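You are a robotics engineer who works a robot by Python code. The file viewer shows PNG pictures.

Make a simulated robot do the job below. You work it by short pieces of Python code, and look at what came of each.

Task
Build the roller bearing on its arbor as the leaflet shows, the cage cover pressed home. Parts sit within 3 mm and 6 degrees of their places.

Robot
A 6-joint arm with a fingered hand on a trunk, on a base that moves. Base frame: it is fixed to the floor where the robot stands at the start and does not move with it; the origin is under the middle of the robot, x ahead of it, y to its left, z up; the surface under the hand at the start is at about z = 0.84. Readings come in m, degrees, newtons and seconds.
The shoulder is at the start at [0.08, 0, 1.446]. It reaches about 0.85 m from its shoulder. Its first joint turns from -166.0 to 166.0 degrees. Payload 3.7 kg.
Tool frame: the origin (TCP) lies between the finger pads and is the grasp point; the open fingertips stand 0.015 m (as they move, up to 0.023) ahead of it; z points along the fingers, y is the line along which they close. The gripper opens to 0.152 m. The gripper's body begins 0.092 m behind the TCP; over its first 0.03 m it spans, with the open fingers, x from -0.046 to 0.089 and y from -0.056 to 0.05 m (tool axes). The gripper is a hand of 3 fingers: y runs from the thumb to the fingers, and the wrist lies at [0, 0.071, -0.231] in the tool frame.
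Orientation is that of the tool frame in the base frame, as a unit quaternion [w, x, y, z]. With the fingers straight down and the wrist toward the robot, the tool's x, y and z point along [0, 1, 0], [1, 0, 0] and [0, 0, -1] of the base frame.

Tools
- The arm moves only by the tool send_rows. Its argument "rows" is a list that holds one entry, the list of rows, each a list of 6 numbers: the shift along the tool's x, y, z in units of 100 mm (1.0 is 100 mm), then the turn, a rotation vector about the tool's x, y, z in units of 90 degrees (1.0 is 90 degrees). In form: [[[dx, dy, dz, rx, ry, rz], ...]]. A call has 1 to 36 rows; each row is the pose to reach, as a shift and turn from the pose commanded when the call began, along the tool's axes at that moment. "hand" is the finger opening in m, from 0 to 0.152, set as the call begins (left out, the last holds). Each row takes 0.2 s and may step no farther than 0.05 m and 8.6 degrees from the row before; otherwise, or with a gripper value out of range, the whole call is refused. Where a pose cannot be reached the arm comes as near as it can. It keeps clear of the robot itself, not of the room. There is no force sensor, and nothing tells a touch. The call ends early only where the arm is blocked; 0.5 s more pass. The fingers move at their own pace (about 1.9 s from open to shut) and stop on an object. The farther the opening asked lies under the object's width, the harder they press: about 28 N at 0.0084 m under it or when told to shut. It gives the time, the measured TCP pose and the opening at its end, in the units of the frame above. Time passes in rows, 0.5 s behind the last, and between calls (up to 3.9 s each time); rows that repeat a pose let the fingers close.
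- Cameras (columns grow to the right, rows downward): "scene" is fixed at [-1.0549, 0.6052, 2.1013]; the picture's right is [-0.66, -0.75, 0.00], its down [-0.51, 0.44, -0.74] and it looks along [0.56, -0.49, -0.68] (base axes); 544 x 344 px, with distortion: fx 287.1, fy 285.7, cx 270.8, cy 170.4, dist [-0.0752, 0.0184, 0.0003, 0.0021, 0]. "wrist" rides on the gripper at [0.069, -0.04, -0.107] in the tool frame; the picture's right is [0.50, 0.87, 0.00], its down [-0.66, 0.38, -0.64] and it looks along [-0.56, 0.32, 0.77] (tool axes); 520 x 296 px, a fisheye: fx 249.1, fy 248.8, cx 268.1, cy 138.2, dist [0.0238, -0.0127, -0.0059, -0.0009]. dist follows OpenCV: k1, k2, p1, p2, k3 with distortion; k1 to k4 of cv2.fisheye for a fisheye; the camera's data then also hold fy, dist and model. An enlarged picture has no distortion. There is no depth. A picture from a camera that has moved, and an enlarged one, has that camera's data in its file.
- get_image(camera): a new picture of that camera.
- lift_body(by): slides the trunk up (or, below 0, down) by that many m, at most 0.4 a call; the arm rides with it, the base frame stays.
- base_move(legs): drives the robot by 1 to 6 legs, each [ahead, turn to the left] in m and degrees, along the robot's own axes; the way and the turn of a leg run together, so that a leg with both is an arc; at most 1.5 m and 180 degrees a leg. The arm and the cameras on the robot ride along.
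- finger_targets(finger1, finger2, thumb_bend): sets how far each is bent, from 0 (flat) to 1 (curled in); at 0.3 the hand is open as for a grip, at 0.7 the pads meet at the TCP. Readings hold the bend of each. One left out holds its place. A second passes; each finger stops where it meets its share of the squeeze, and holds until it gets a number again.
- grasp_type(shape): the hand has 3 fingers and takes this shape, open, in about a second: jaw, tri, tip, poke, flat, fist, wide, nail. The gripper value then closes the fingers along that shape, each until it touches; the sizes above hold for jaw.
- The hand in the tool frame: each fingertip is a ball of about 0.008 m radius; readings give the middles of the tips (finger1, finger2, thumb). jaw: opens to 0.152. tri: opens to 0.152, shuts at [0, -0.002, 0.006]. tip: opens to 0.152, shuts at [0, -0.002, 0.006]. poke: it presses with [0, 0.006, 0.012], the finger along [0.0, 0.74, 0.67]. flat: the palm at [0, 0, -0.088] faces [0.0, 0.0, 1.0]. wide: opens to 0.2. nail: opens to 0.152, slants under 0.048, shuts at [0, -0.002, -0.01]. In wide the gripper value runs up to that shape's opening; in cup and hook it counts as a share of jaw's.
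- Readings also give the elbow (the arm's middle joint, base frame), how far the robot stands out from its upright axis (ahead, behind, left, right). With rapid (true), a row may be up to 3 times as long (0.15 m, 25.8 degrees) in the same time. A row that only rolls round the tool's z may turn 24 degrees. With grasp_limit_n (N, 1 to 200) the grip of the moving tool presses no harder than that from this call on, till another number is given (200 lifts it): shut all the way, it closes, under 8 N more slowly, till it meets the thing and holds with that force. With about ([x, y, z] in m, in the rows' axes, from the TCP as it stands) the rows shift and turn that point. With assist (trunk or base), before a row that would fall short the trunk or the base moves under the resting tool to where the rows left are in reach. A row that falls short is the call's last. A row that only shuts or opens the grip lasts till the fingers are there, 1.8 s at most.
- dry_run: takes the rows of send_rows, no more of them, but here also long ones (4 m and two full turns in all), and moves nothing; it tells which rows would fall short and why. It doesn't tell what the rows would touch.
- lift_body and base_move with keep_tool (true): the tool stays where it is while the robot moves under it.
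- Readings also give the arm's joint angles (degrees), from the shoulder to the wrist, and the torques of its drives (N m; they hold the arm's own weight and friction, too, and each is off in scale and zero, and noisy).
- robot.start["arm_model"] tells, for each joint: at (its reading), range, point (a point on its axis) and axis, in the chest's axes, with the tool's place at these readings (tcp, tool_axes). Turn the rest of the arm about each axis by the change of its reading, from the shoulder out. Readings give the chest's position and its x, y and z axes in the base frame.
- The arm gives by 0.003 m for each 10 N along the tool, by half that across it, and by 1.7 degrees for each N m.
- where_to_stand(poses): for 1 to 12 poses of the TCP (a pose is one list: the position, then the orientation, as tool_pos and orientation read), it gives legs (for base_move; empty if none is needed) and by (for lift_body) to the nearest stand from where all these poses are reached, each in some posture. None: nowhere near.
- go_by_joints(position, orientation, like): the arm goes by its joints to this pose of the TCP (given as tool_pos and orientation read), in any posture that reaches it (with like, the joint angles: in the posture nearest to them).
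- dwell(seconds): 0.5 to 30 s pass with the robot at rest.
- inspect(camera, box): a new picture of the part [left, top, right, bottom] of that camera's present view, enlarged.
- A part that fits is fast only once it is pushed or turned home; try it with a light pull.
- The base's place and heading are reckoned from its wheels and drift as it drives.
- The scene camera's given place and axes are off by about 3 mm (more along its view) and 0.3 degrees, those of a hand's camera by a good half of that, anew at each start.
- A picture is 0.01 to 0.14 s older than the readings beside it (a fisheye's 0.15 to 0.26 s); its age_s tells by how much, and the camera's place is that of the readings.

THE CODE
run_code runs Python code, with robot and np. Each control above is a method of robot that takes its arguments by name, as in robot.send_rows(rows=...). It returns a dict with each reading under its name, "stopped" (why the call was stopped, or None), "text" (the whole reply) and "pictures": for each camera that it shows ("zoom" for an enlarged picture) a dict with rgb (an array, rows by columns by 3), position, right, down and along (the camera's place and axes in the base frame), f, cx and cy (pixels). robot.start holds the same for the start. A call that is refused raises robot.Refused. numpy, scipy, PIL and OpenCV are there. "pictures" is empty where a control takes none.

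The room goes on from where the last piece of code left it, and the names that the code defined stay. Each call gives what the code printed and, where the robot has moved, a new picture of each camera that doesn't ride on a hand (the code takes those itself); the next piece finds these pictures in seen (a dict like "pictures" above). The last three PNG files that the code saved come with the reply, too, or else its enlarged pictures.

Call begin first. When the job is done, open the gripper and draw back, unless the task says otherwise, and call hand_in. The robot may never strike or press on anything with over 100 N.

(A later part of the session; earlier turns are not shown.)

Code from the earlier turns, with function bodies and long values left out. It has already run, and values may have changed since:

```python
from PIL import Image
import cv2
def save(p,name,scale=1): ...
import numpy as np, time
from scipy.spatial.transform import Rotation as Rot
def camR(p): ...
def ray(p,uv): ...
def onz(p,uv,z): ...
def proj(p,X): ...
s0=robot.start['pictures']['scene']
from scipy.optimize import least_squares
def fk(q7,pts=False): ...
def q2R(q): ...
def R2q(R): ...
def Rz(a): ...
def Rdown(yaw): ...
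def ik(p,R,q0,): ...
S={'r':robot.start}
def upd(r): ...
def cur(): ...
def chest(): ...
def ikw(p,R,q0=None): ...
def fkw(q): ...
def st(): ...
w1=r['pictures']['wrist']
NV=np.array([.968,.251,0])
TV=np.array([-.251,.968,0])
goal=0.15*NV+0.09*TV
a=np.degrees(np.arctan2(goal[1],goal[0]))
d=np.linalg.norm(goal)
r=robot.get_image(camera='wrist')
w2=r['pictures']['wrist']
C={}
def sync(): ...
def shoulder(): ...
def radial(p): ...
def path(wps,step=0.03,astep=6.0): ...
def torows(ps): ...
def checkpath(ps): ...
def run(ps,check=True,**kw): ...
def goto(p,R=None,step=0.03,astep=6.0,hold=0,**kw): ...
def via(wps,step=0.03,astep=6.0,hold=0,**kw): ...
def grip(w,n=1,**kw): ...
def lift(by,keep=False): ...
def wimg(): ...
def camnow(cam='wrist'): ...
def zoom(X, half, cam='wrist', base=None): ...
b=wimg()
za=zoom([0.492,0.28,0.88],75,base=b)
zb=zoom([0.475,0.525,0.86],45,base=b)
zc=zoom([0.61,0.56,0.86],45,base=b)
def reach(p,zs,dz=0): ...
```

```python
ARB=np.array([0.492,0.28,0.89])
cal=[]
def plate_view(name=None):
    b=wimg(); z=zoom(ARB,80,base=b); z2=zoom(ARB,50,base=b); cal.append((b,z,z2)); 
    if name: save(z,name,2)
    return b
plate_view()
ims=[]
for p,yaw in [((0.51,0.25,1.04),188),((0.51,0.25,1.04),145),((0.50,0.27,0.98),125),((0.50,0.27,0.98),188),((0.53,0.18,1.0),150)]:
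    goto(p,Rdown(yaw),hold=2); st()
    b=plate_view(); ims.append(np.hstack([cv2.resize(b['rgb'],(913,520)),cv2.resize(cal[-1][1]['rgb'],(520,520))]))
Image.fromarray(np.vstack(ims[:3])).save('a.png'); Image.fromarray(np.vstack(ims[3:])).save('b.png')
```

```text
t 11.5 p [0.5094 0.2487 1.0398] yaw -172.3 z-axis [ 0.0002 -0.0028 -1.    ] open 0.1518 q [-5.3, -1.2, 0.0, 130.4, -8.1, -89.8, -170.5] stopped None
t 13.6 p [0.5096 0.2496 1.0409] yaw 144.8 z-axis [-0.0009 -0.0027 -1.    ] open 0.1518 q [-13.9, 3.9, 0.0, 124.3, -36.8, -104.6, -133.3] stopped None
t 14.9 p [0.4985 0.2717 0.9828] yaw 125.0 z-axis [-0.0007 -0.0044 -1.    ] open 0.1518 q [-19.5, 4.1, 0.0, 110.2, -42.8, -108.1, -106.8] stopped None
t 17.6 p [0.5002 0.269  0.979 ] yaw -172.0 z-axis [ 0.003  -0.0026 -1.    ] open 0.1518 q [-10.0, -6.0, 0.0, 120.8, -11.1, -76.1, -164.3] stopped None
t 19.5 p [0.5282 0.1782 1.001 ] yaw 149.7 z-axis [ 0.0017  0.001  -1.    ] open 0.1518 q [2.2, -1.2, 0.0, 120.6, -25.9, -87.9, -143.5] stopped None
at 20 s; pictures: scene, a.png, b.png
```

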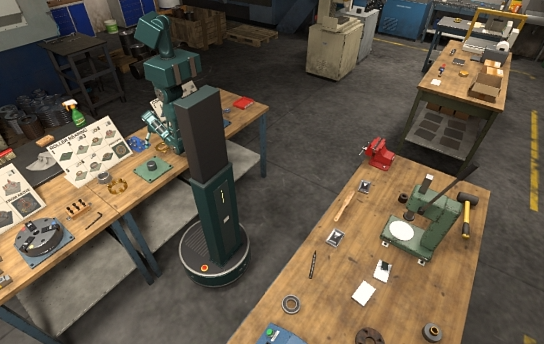

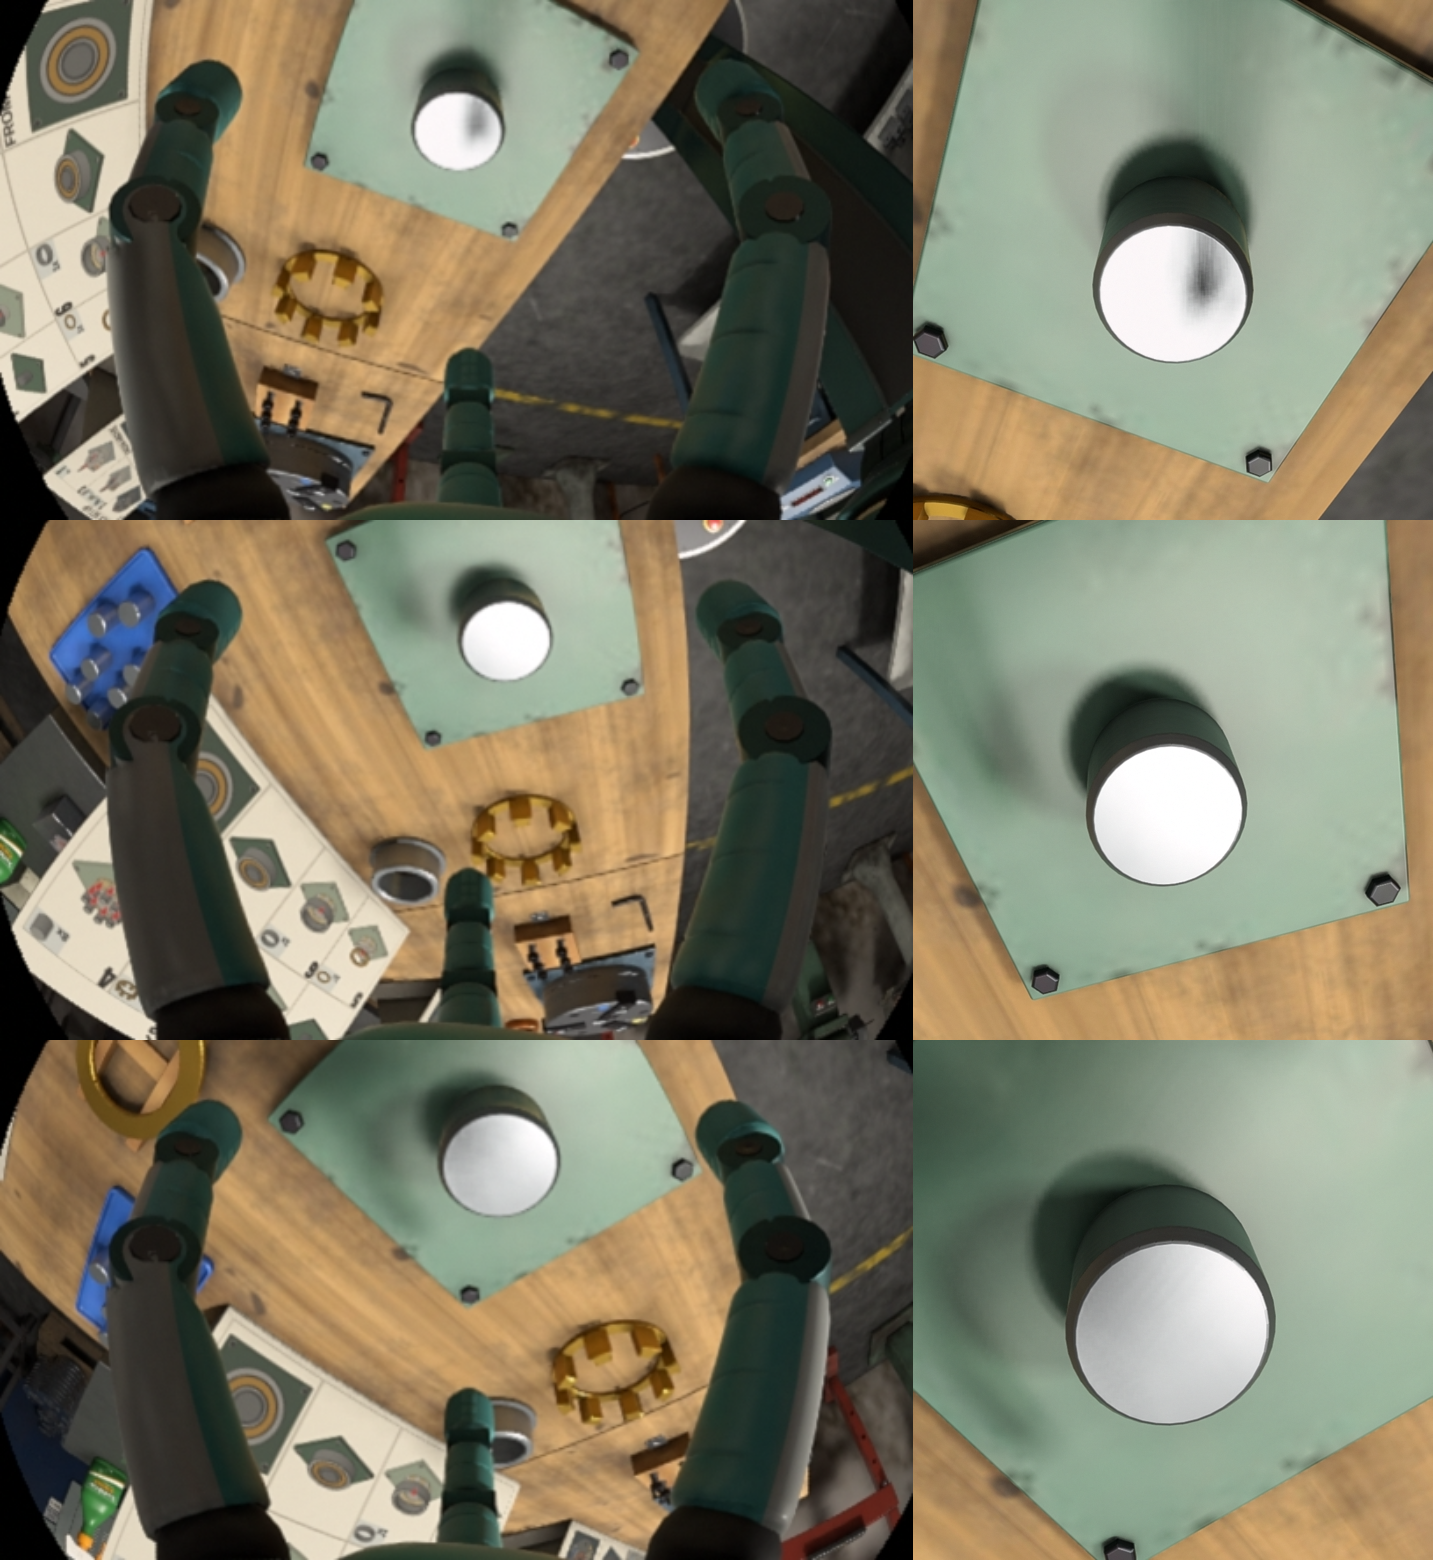

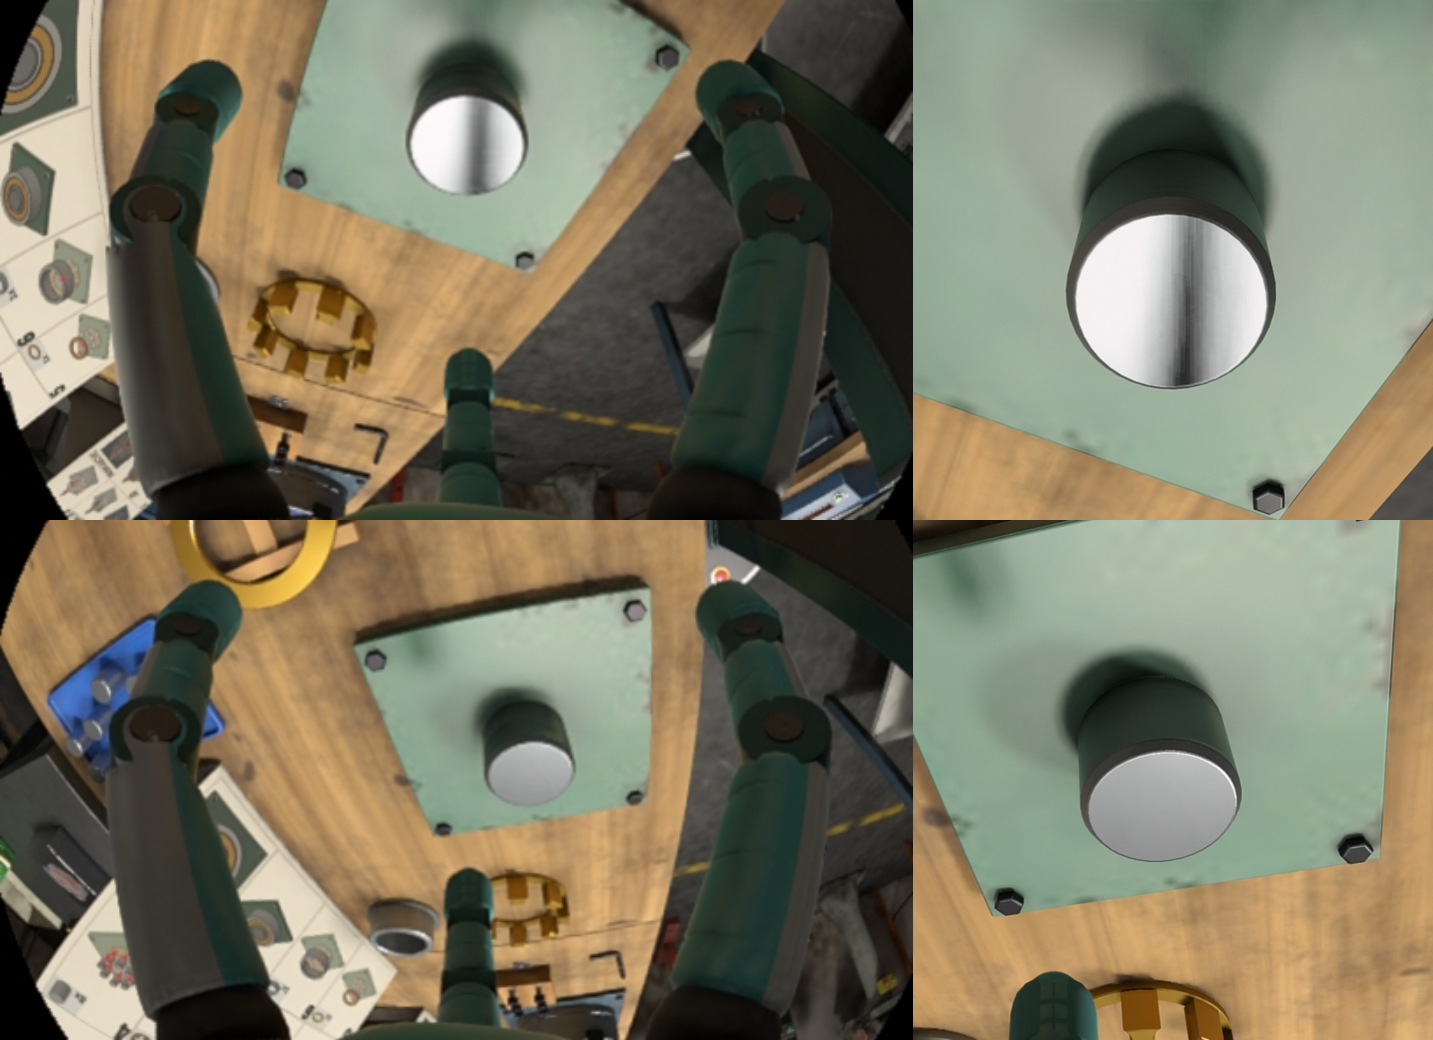

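```python
from scipy.ndimage import map_coordinates, gaussian_filter1d
def circ(c,r,n=90,a0=0,a1=360,N=None):
    a=np.radians(np.linspace(a0,a1,n,endpoint=(a1-a0)<360))
    d=np.c_[np.cos(a),np.sin(a),0*a]
    if N is not None: d=d@N.T
    return np.array(c)+r*d
def edgepts(p,c,r,w=0.003,sign=0,n=90,a0=0,a1=360,ch=None,thr=4,N=None,sig=1.0):
    img=p['rgb'].astype(float)
    chans=[img[...,i] for i in range(3)] if ch is None else [ch(img)]
    H,W=img.shape[:2]; m=61
    rs=np.linspace(r-w,r+w,m)
    UV=np.array([proj(p,circ(c,rr,n,a0,a1,N)) for rr in rs])  # m,n,2
    out=[]
    for j in range(n):
        uv=UV[:,j]
        if uv.min()<1 or uv[:,0].max()>W-2 or uv[:,1].max()>H-2: continue
        L=np.linalg.norm(uv[-1]-uv[0])/(m-1)
        G=np.array([gaussian_filter1d(map_coordinates(cc,[uv[:,1],uv[:,0]],order=1),max(sig/L,0.6),order=1,mode='nearest')/L for cc in chans])
        g=np.sqrt((G**2).mean(0)) if sign==0 else sign*G.mean(0)
        k=int(np.argmax(g[1:-1]))+1
        if g[k]<thr or k in(1,m-2): continue
        den=g[k-1]-2*g[k]+g[k+1]; dk=0.5*(g[k-1]-g[k+1])/den if den<0 else 0
        out.append(uv[k]+dk*(uv[k+1]-uv[k-1])/2)
    return np.array(out).reshape(-1,2)
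def fitc(P,r=None):
    c0=P[:,:2].mean(0)
    if r is None:
        s=least_squares(lambda x:np.linalg.norm(P[:,:2]-x[:2],axis=1)-x[2],[*c0,np.linalg.norm(P[:,:2]-c0,axis=1).mean()],loss='soft_l1',f_scale=1e-4)
        s=least_squares(lambda x:np.linalg.norm(P[:,:2]-x[:2],axis=1)-x[2],s.x,loss='cauchy',f_scale=1.5e-4)
        return s.x[:2],s.x[2],np.median(np.abs(s.fun))
    s=least_squares(lambda x:np.linalg.norm(P[:,:2]-x[:2],axis=1)-r,c0,loss='soft_l1',f_scale=1e-4)
    s=least_squares(lambda x:np.linalg.norm(P[:,:2]-x[:2],axis=1)-r,s.x,loss='cauchy',f_scale=1.5e-4)
    return s.x,r,np.median(np.abs(s.fun))
def findc(p,c,r,ws=(0.004,0.0015),fixr=False,**kw):
    c=np.array(c,float)
    for w in ws:
        uv=edgepts(p,c,r,w,**kw); cc,r,e=fitc(onz(p,uv,c[2]),r if fixr else None); c[:2]=cc
    return c,r,e,uv
def overlay(p,curves=(),pts=(),scale=2,name=None,rot=False):
    im=cv2.resize(np.ascontiguousarray(p['rgb']),None,fx=scale,fy=scale,interpolation=cv2.INTER_CUBIC)
    cols=[(255,0,0),(0,255,0),(0,120,255),(255,0,255),(0,255,255),(255,255,0)]
    for i,X in enumerate(curves):
        for u in proj(p,X):
            if np.all(np.abs(u)<5000): cv2.circle(im,tuple(np.round(((u+.5)*scale-.5)*16).astype(int).tolist()),16,cols[i%6],-1,cv2.LINE_AA,4)
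    for i,U in enumerate(pts):
        for u in U: cv2.circle(im,tuple(np.round(((u+.5)*scale-.5)*16).astype(int).tolist()),20,cols[(i+3)%6],-1,cv2.LINE_AA,4)
    if name: Image.fromarray(im).save(name)
    return im
UVs=[]
for b,z,z2 in cal:
    c,rr,e,uv=findc(z2,[0.491,0.28,0.897],0.027,ws=(0.008,0.003,0.001),sign=-1); UVs.append(uv)
    print(c,round(rr,5),round(e*1000,3),len(uv), z2['rgb'].shape, z2['f'], z2['tR'].T@(z2['position']-z2['tp']))
def res(x):
    return np.concatenate([np.linalg.norm(onz(cc[2],uv,x[2])[:,:2]-x[:2],axis=1)-x[3] for cc,uv in zip(cal,UVs)])
s=least_squares(res,[0.491,0.28,0.897,0.027]); print(s.x,np.std(s.fun))
for cc,uv in zip(cal,UVs): print(fitc(onz(cc[2],uv,s.x[2])))
overlay(cal[3][2],[circ(s.x[:3],s.x[3])],[UVs[3]],name='a.png');
```

```text
[0.4884 0.286  0.897 ] 0.02679 0.075 90 (520, 520, 3) 1169.8 [ 0.0693 -0.0392 -0.1069]
[0.4896 0.2855 0.897 ] 0.0269 0.066 90 (520, 520, 3) 1213.9 [ 0.0689 -0.0392 -0.108 ]
[0.4913 0.2853 0.897 ] 0.02682 0.049 90 (520, 520, 3) 1200.7 [ 0.0689 -0.0401 -0.1065]
[0.4925 0.2847 0.897 ] 0.02697 0.044 90 (520, 520, 3) 1208.0 [ 0.068  -0.0427 -0.1068]
[0.4884 0.2864 0.897 ] 0.02722 0.062 89 (520, 520, 3) 1221.3 [ 0.0688 -0.0388 -0.1088]
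[0.4915 0.288  0.897 ] 0.02716 0.06 90 (520, 520, 3) 1250.3 [ 0.0683 -0.041  -0.1065]
[0.4912 0.2829 0.9032 0.0263] 0.0007205173620976136
(array([0.4907, 0.2837]), np.float64(0.026232840741350745), np.float64(7.455706251365858e-05))
(array([0.4913, 0.2831]), np.float64(0.0262297193026171), np.float64(6.515310125003795e-05))
(array([0.4916, 0.2824]), np.float64(0.02615541978899713), np.float64(4.780753257008566e-05))
(array([0.4917, 0.2819]), np.float64(0.026100020378967092), np.float64(4.2054379441098036e-05))
(array([0.4903, 0.2838]), np.float64(0.026327446201223674), np.float64(6.194965561742011e-05))
(array([0.4926, 0.2824]), np.float64(0.026354432194010763), np.float64(6.10879865380956e-05))
at 20 s; pictures: a.png
```

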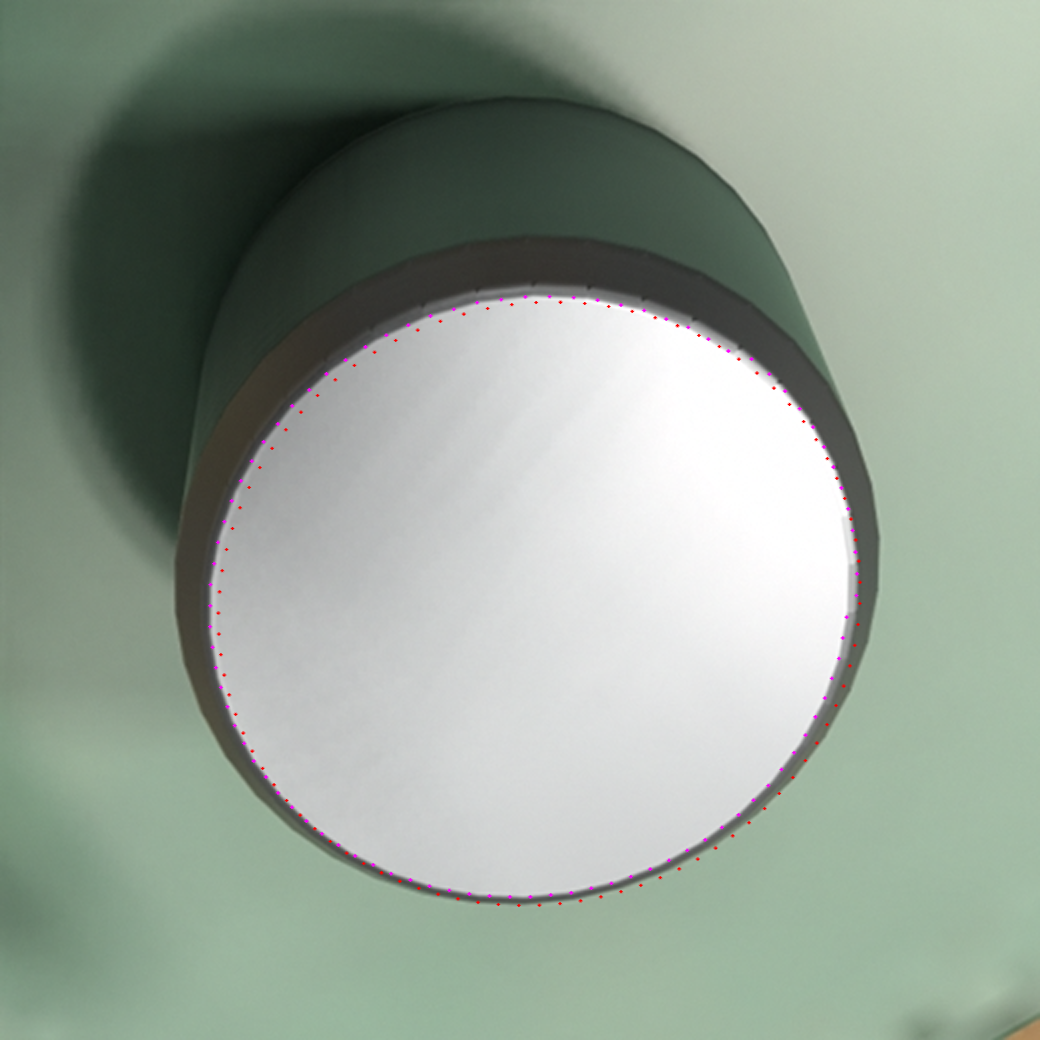

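```python
print(S['r']['text'])
r=robot.get_image(camera='wrist'); print(r['text']); print(r.keys())
p=r['pictures']['wrist']; print(p['position'],cal[-1][0]['position'],cal[-1][1]['position'],cal[-1][2]['position'])
r=robot.dwell(seconds=0.5); print(r['text']); upd(r)
r=robot.get_image(camera='wrist'); p=r['pictures']['wrist']; print(p['position'])
tp,tR=cur(); print(tR.T@(p['position']-tp),tR.T@camR(p))
print(C)
```

```text
time_s: 19.5
tool_pos: [0.5282, 0.1782, 1.001]
orientation: [0.001, -0.498, 0.867, 0.0]
opening: 0.1518
shape: jaw
bend: [0.3, 0.3, 0.3]
fingertips: [[0.0734, 0.0423, 0.0053], [-0.0725, 0.0428, 0.0058], [0.0001, -0.0843, 0.0057]]
joint angles: [2.2, -1.2, 0.0, 120.6, -25.9, -87.9, -143.5]
joint torques: [-1.37, 6.35, -1.67, 4.47, -0.39, 0.29, -0.09]
elbow: [0.2303, 0.1596, 1.1339]
joints allow a turn about the tool's z of: [50.0, -20.0]
trunk travel left (down, up): [-0.835, 0.005]
robot x, y, heading: [0.1237, 0.1317, 14.7]
stands out: [0.476, 0.268, 0.304, 0.304]
chest position: [0.1233, 0.1331, 1.4754]
chest axes: [[0.9663, 0.2573, 0.0001], [-0.2573, 0.9663, 0.0001], [0.0, -0.0001, 1.0]]
taken
dict_keys(['stopped', 'text', 'taken', 'pictures'])
[0.529  0.0984 1.1074] [0.529  0.0984 1.1074] [0.529  0.0984 1.1074] [0.529  0.0984 1.1074]
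time_s: 20.0
tool_pos: [0.5284, 0.1785, 1.001]
orientation: [0.001, -0.5, 0.866, -0.001]
opening: 0.1518
shape: jaw
bend: [0.3, 0.3, 0.3]
fingertips: [[0.0734, 0.0423, 0.0053], [-0.0725, 0.0428, 0.0058], [0.0001, -0.0843, 0.0057]]
joint angles: [2.1, -1.2, 0.0, 120.6, -26.0, -87.9, -143.6]
joint torques: [-0.94, 5.94, -1.8, 4.84, -0.29, 0.16, -0.07]
elbow: [0.2303, 0.1596, 1.1339]
trunk travel left (down, up): [-0.835, 0.005]
robot x, y, heading: [0.1237, 0.1317, 14.7]
stands out: [0.476, 0.268, 0.304, 0.304]
chest position: [0.1234, 0.1332, 1.4754]
chest axes: [[0.9663, 0.2573, 0.0], [-0.2573, 0.9663, 0.0001], [0.0, -0.0001, 1.0]]
[0.5294 0.0989 1.1076]
[ 0.0684 -0.041  -0.1065] [[ 0.4994 -0.6613 -0.5597]
 [ 0.8664  0.3826  0.3208]
 [ 0.002  -0.6451  0.764 ]]
{'p': array([0.53, 0.18, 1.  ]), 'R': array([[-0.5  , -0.866,  0.   ],
       [-0.866,  0.5  ,  0.   ],
       [ 0.   ,  0.   , -1.   ]])}
at 20 s; pictures: scene
```

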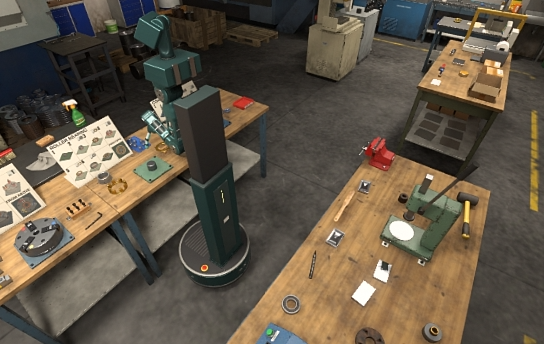

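```python
Rs=[Rot.from_matrix(c[2]['tR'].T@camR(c[2])) for c in cal]
RC=Rot.concatenate(Rs).mean().as_matrix(); print(RC)
print([np.degrees((Rot.from_matrix(RC).inv()*x).as_rotvec()).round(2) for x in Rs])
PC=np.array([0.0688,-0.0399,-0.1071])
cmds=[((0.5682,0.2511,1.089),None),((0.51,0.25,1.04),188),((0.51,0.25,1.04),145),((0.50,0.27,0.98),125),((0.50,0.27,0.98),188),((0.53,0.18,1.0),150)]
def tcpcam(p):
    R=camR(p)@RC.T; return p['position']-R@PC,R
for c,(pc,yaw) in zip(cal,cmds):
    p,R=tcpcam(c[2]); 
    print('cam-cmd',(p-pc)*1000,'read-cmd',(c[2]['tp']-pc)*1000, 'rot', None if yaw is None else np.degrees(Rot.from_matrix(R@Rdown(yaw).T).as_rotvec()).round(2))
```

```text
[[ 0.5009 -0.6618 -0.5578]
 [ 0.8655  0.3838  0.3219]
 [ 0.0011 -0.644   0.765 ]]
[array([-0.02,  0.08,  0.06]), array([0.01, 0.12, 0.01]), array([-0.03, -0.05,  0.03]), array([ 0.08, -0.03,  0.04]), array([ 0.04, -0.06, -0.06]), array([-0.09, -0.06, -0.08])]
cam-cmd [-0.9598 -0.4369 -0.1594] read-cmd [0. 0. 0.] rot None
cam-cmd [-1.4462 -1.6582  0.7049] read-cmd [-0.6 -1.3 -0.2] rot [-0.23  0.06 -0.23]
cam-cmd [-0.1705 -0.5371  0.3302] read-cmd [-0.4 -0.4  0.9] rot [-0.13  0.03 -0.29]
cam-cmd [ 0.7507 -0.2807  2.3315] read-cmd [-1.5  1.7  2.8] rot [-0.33  0.08 -0.03]
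cam-cmd [-0.7265 -1.0979  0.6313] read-cmd [ 0.2 -1.  -1. ] rot [-0.13 -0.27  0.04]
cam-cmd [-0.4666 -1.8025  0.4988] read-cmd [-1.8 -1.8  1. ] rot [ 0.14 -0.2  -0.23]
at 20 s; pictures: none, as the robot has not moved
```

```python
def tri(obs):
    A=np.zeros((3,3)); b=np.zeros(3); L=[]
    for p,uv in obs:
        d=ray(p,uv)[0]; M=np.eye(3)-np.outer(d,d); A+=M; b+=M@p['position']; L.append((M,p['position']))
    X=np.linalg.solve(A,b); return X,np.array([np.linalg.norm(M@(X-o)) for M,o in L])
print('TL',tri([(w1,(87/2,515/2)),(s0,(46,147))]))
print('BL',tri([(w1,(394/2,490/2)),(w2,(355/2,403/2)),(cal[2][0],(410/1.756,(931-520)/1.756))]))
print('BR',tri([(w1,(256/2,327/2)),(w2,(283/2,66/2))]))
for z in (1.05,1.1): print(onz(s0,(109,116),z))
# plate corner and bolts
print('plate corner',tri([(cal[0][1],(35/2,841/2)),(cal[2][1],(1032-913,998-520)),(cal[5][1],(993-913,915-520))]))
print('plate corner2',tri([(cal[0][1],(714/2,908/2)),(cal[1][1],(1271-913,483)),(cal[2][1],(1408-913,901-520)),(cal[5][1],(1379-913,857-520))]))
V={}
def views(name,X,half,poses):
    ims=[]
    for p,yaw in poses:
        goto(p,Rdown(yaw),hold=3)
        b=wimg(); z=zoom(X,half,base=b); V.setdefault(name,[]).append(z); V.setdefault(name+'_b',[]).append(b); ims.append(z)
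    return ims
ims=views('cage',[0.472,0.527,0.86],72,[((0.48,0.50,1.0),160),((0.48,0.50,1.0),215)])
for z,n in zip(ims,'ab'): save(z,n+'.png',2)
save(V['cage_b'][1],'c.png',2)
```

```text
TL (array([1.2399, 0.771 , 0.9582]), array([0.0807, 0.0807]))
BL (array([0.6459, 0.7541, 0.8273]), array([0.0075, 0.0052, 0.0057]))
BR (array([0.7508, 0.3223, 0.8417]), array([0.0043, 0.0043]))
[[1.0002 0.3369 1.05  ]]
[[0.9025 0.3497 1.1   ]]
plate corner (array([0.5641, 0.4116, 0.8444]), array([0.0067, 0.006 , 0.0008]))
plate corner2 (array([0.38  , 0.3502, 0.8664]), array([0.011 , 0.0024, 0.0035, 0.0054]))
at 26 s; pictures: scene, a.png, b.png, c.png
```

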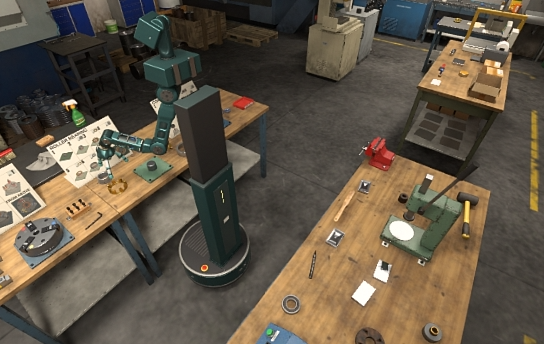

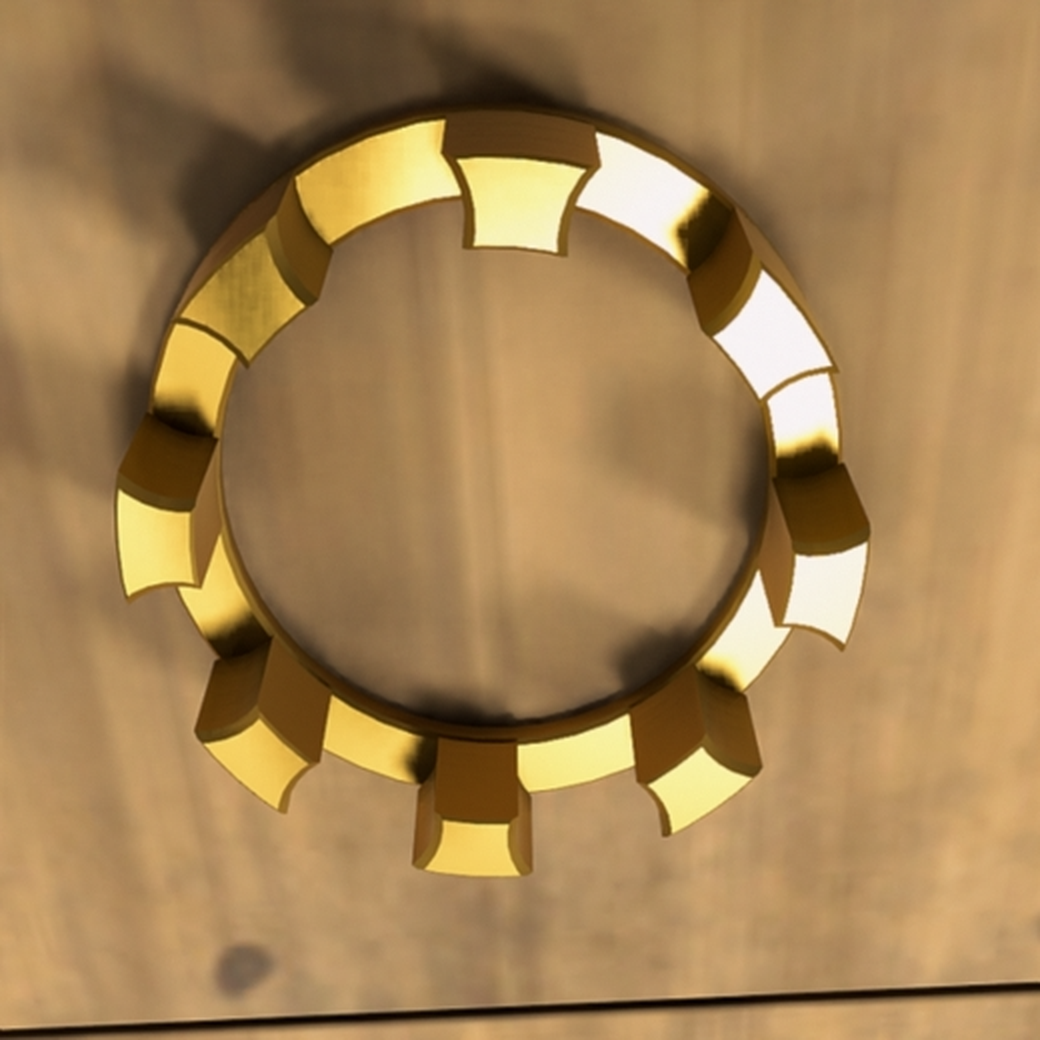

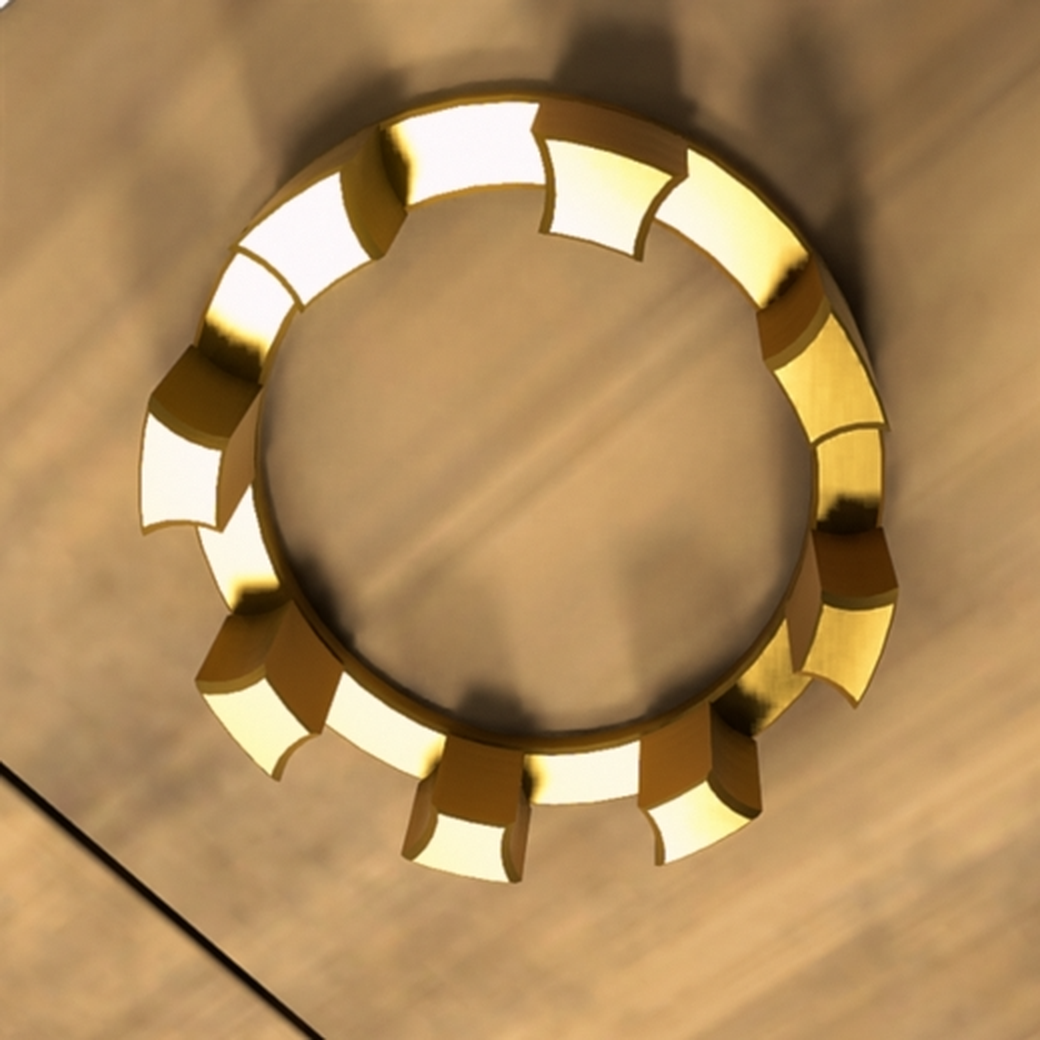

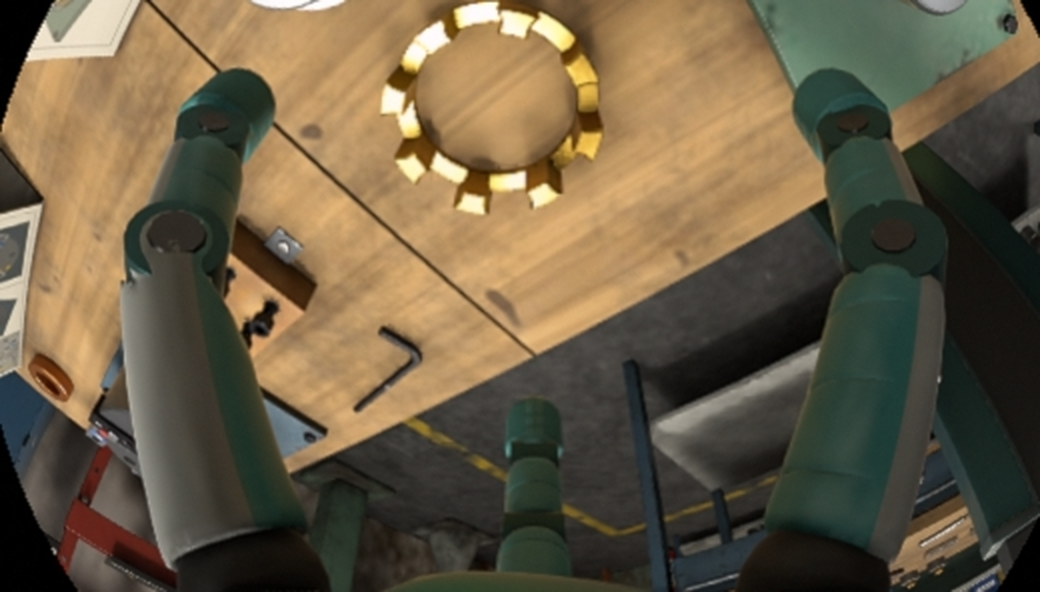

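```python
print('plate corner',tri([(za,(35/2,841/2)),(cal[2][1],(1032-913,998-520)),(cal[5][1],(993-913,915-520))]))
print('plate corner2',tri([(za,(714/2,908/2)),(cal[1][1],(1271-913,483)),(cal[2][1],(1408-913,901-520)),(cal[5][1],(1379-913,857-520))]))
ims=views('inner',[0.604,0.563,0.87],55,[((0.60,0.52,1.0),205),((0.58,0.53,1.0),155)])
for z,n in zip(ims,'ab'): save(z,n+'.png',2)
save(V['inner_b'][1],'c.png',2)
```

```text
plate corner (array([0.5617, 0.3933, 0.8597]), array([0.0017, 0.0007, 0.0011]))
plate corner2 (array([0.3808, 0.3507, 0.8615]), array([0.0009, 0.0017, 0.0006, 0.0017]))
at 30 s; pictures: scene, a.png, b.png, c.png
```

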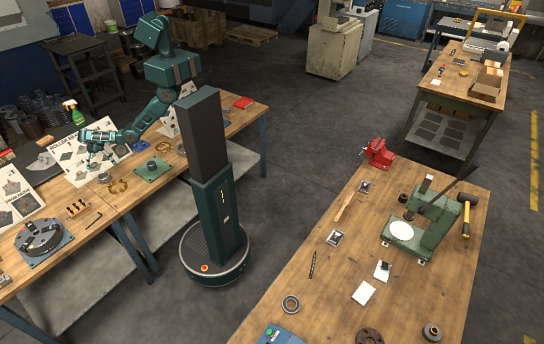

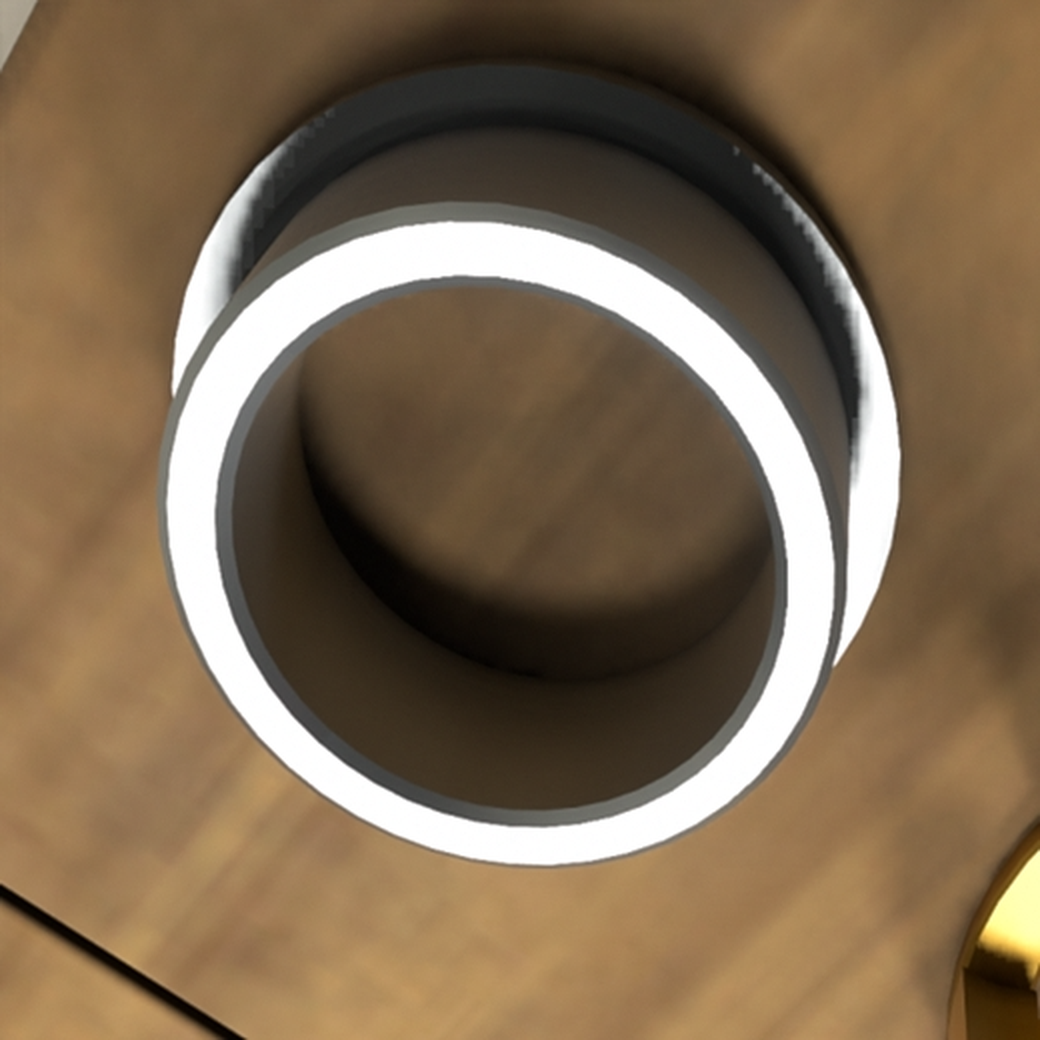

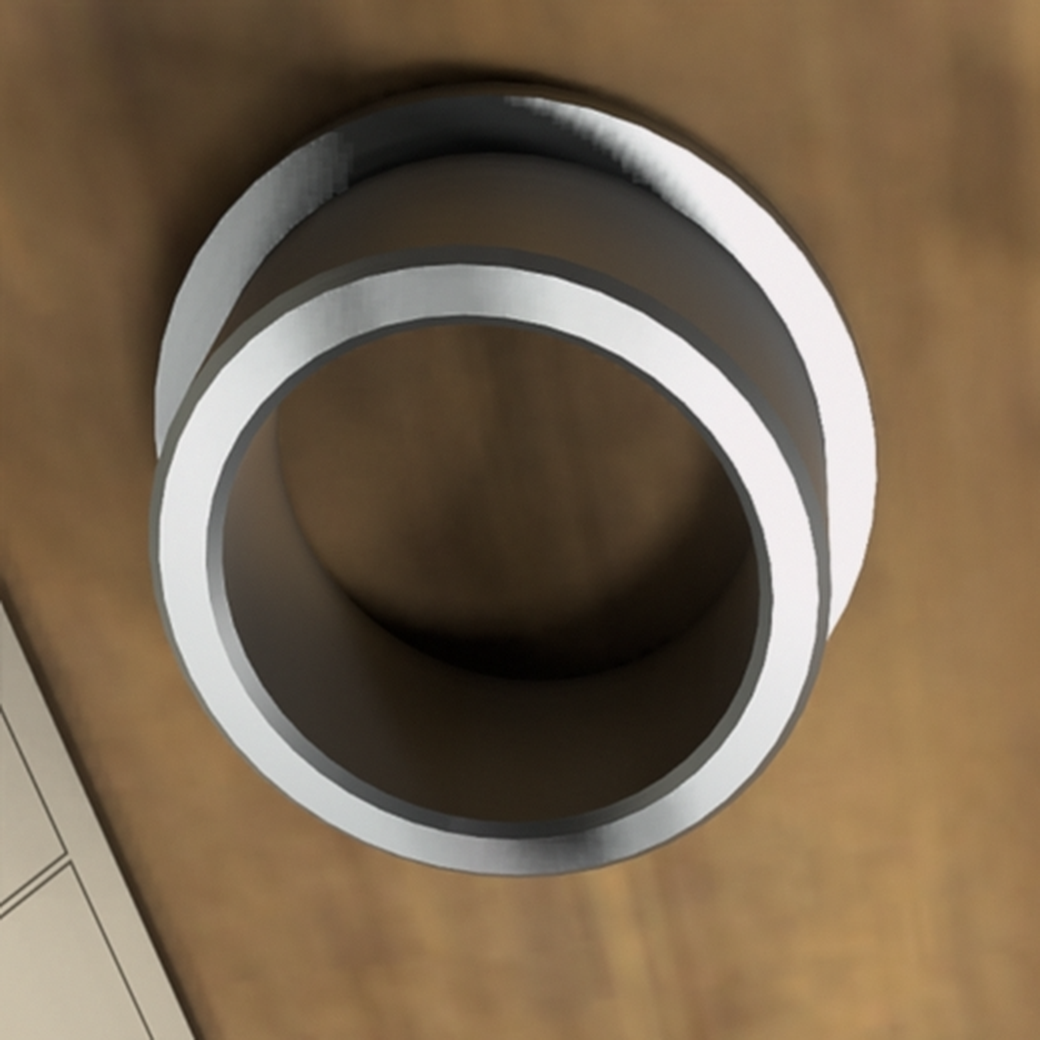

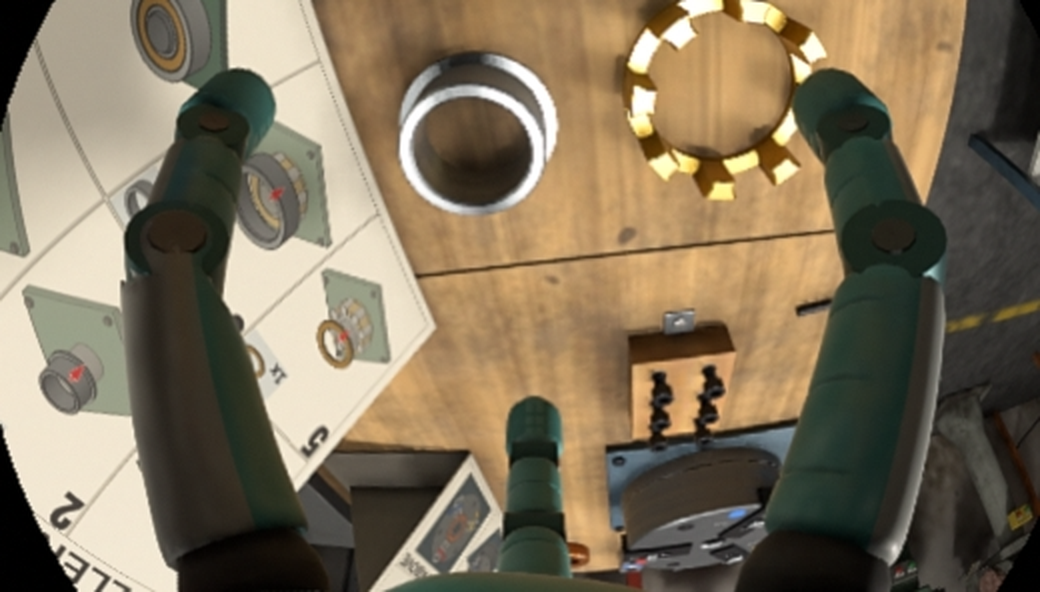

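```python
def P2(uv): return (np.array(uv,float)+.5)/2-.5
def circ3(p,uvs,z):
    c,r,e=fitc(onz(p,P2(uvs),z)); return np.r_[c,z],r
i0,i1=V['inner']; i2=zc
def multi(obs,x0):
    def res(x): return np.concatenate([np.linalg.norm(onz(p,uv,x[2])[:,:2]-x[:2],axis=1)-x[3] for p,uv in obs])
    s=least_squares(res,x0,loss='soft_l1',f_scale=5e-4); return s.x,np.std(s.fun)
obs=[]
for p,uvs in [(i0,[(167,510),(465,222),(835,575),(530,864)]),(i1,[(160,545),(465,264),(818,590),(520,873)]),(i2,[(333,570),(510,471),(738,625),(570,731)])]:
    c,rr=circ3(p,uvs,0.885); c,rr,e,uv=findc(p,c,rr,ws=(0.0012,0.0008),sign=-1); print(c,rr,e,len(uv)); obs.append((p,uv))
x,e=multi(obs,[*c,rr]); print(x,e); inner_obs=obs
zt=x[2]
for p,uv in obs: print(fitc(onz(p,uv,zt)))
def radz(p,c,uvs,z): return np.linalg.norm(onz(p,P2(uvs),z)[:,:2]-c[:2],axis=1)
def zrad(p,c,uvs,r):
    out=[]
    for uv in uvs:
        s=least_squares(lambda z:radz(p,c,[uv],z[0])-r,[c[2]-0.02]); out.append(s.x[0])
    return np.array(out)
for p,uv in obs[:2]:
    c=np.r_[fitc(onz(p,uv,zt))[0],zt]
    print('inner top edge',findc(p,c,0.031,ws=(0.002,0.001),sign=1)[:3])
c=np.r_[fitc(onz(i0,obs[0][1],zt))[0],zt]
print('bore',radz(i0,c,[(232,520),(530,809),(775,580),(470,283)],zt-0.0015))
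print('outer',radz(i0,c,[(158,500),(460,202),(847,570)],zt-0.0015))
c=np.r_[fitc(onz(i2,obs[2][1],zt))[0],zt]
print('outer',radz(i2,c,[(510,459),(747,615)],zt-0.0015))
for r_ in(0.036,0.037): print('flange top z',zrad(i2,c,[(550,337),(700,390)],r_))
for r_ in(0.042,0.043): print('flange top z/bottom z',zrad(i2,c,[(560,315),(560,292)],r_))
for z_ in (0.853,0.855,0.857): print(z_,radz(i0,np.r_[fitc(onz(i0,obs[0][1],zt))[0],zt],[(173,380),(500,65),(900,460),(860,620)],z_))
```

```text
[0.6085 0.5635 0.885 ] 0.036033974056012545 2.356009556956848e-05 90
[0.6077 0.5628 0.885 ] 0.0360111335941994 2.8568219244809456e-05 87
[0.6074 0.5606 0.885 ] 0.036041089748021705 4.129659252756143e-05 58
[0.6078 0.5645 0.8819 0.0365] 0.00021117410701798538
(array([0.6077, 0.5647]), np.float64(0.03652600810012835), np.float64(2.388535415374926e-05))
(array([0.608 , 0.5643]), np.float64(0.03650731468051174), np.float64(2.8930328772332203e-05))
(array([0.6075, 0.5644]), np.float64(0.03639568449875863), np.float64(4.155720888453576e-05))
inner top edge (array([0.6078, 0.5647, 0.8819]), np.float64(0.031410057499359885), np.float64(2.0760264495097575e-05))
inner top edge (array([0.608 , 0.5643, 0.8819]), np.float64(0.03145241145611944), np.float64(1.7492953405130046e-05))
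bore [0.0299 0.0298 0.0299 0.0302]
outer [0.0378 0.0379 0.038 ]
outer [0.0378 0.0382]
flange top z [0.8473 0.8483]
flange top z [0.8484 0.8494]
flange top z/bottom z [0.8476 0.8415]
flange top z/bottom z [0.8487 0.8425]
0.853 [0.0432 0.0447 0.044  0.043 ]
0.855 [0.0428 0.0451 0.0441 0.0426]
0.857 [0.0423 0.0455 0.0441 0.0423]
at 30 s; pictures: none, as the robot has not moved
```

```python
INNER=np.array([0.6078,0.5645,0.8819])
via([((0.55,0.40,1.03),Rdown(165)),((0.62,0.15,1.02),Rdown(150))])
ims=views('cover',[0.655,0.119,0.86],80,[((0.65,0.085,1.0),160),((0.63,0.10,1.0),100)])
for z,n in zip(ims,'ab'): save(z,n+'.png',2)
save(V['cover_b'][1],'c.png',2)
```

```text
at 37 s; pictures: scene, a.png, b.png, c.png
```

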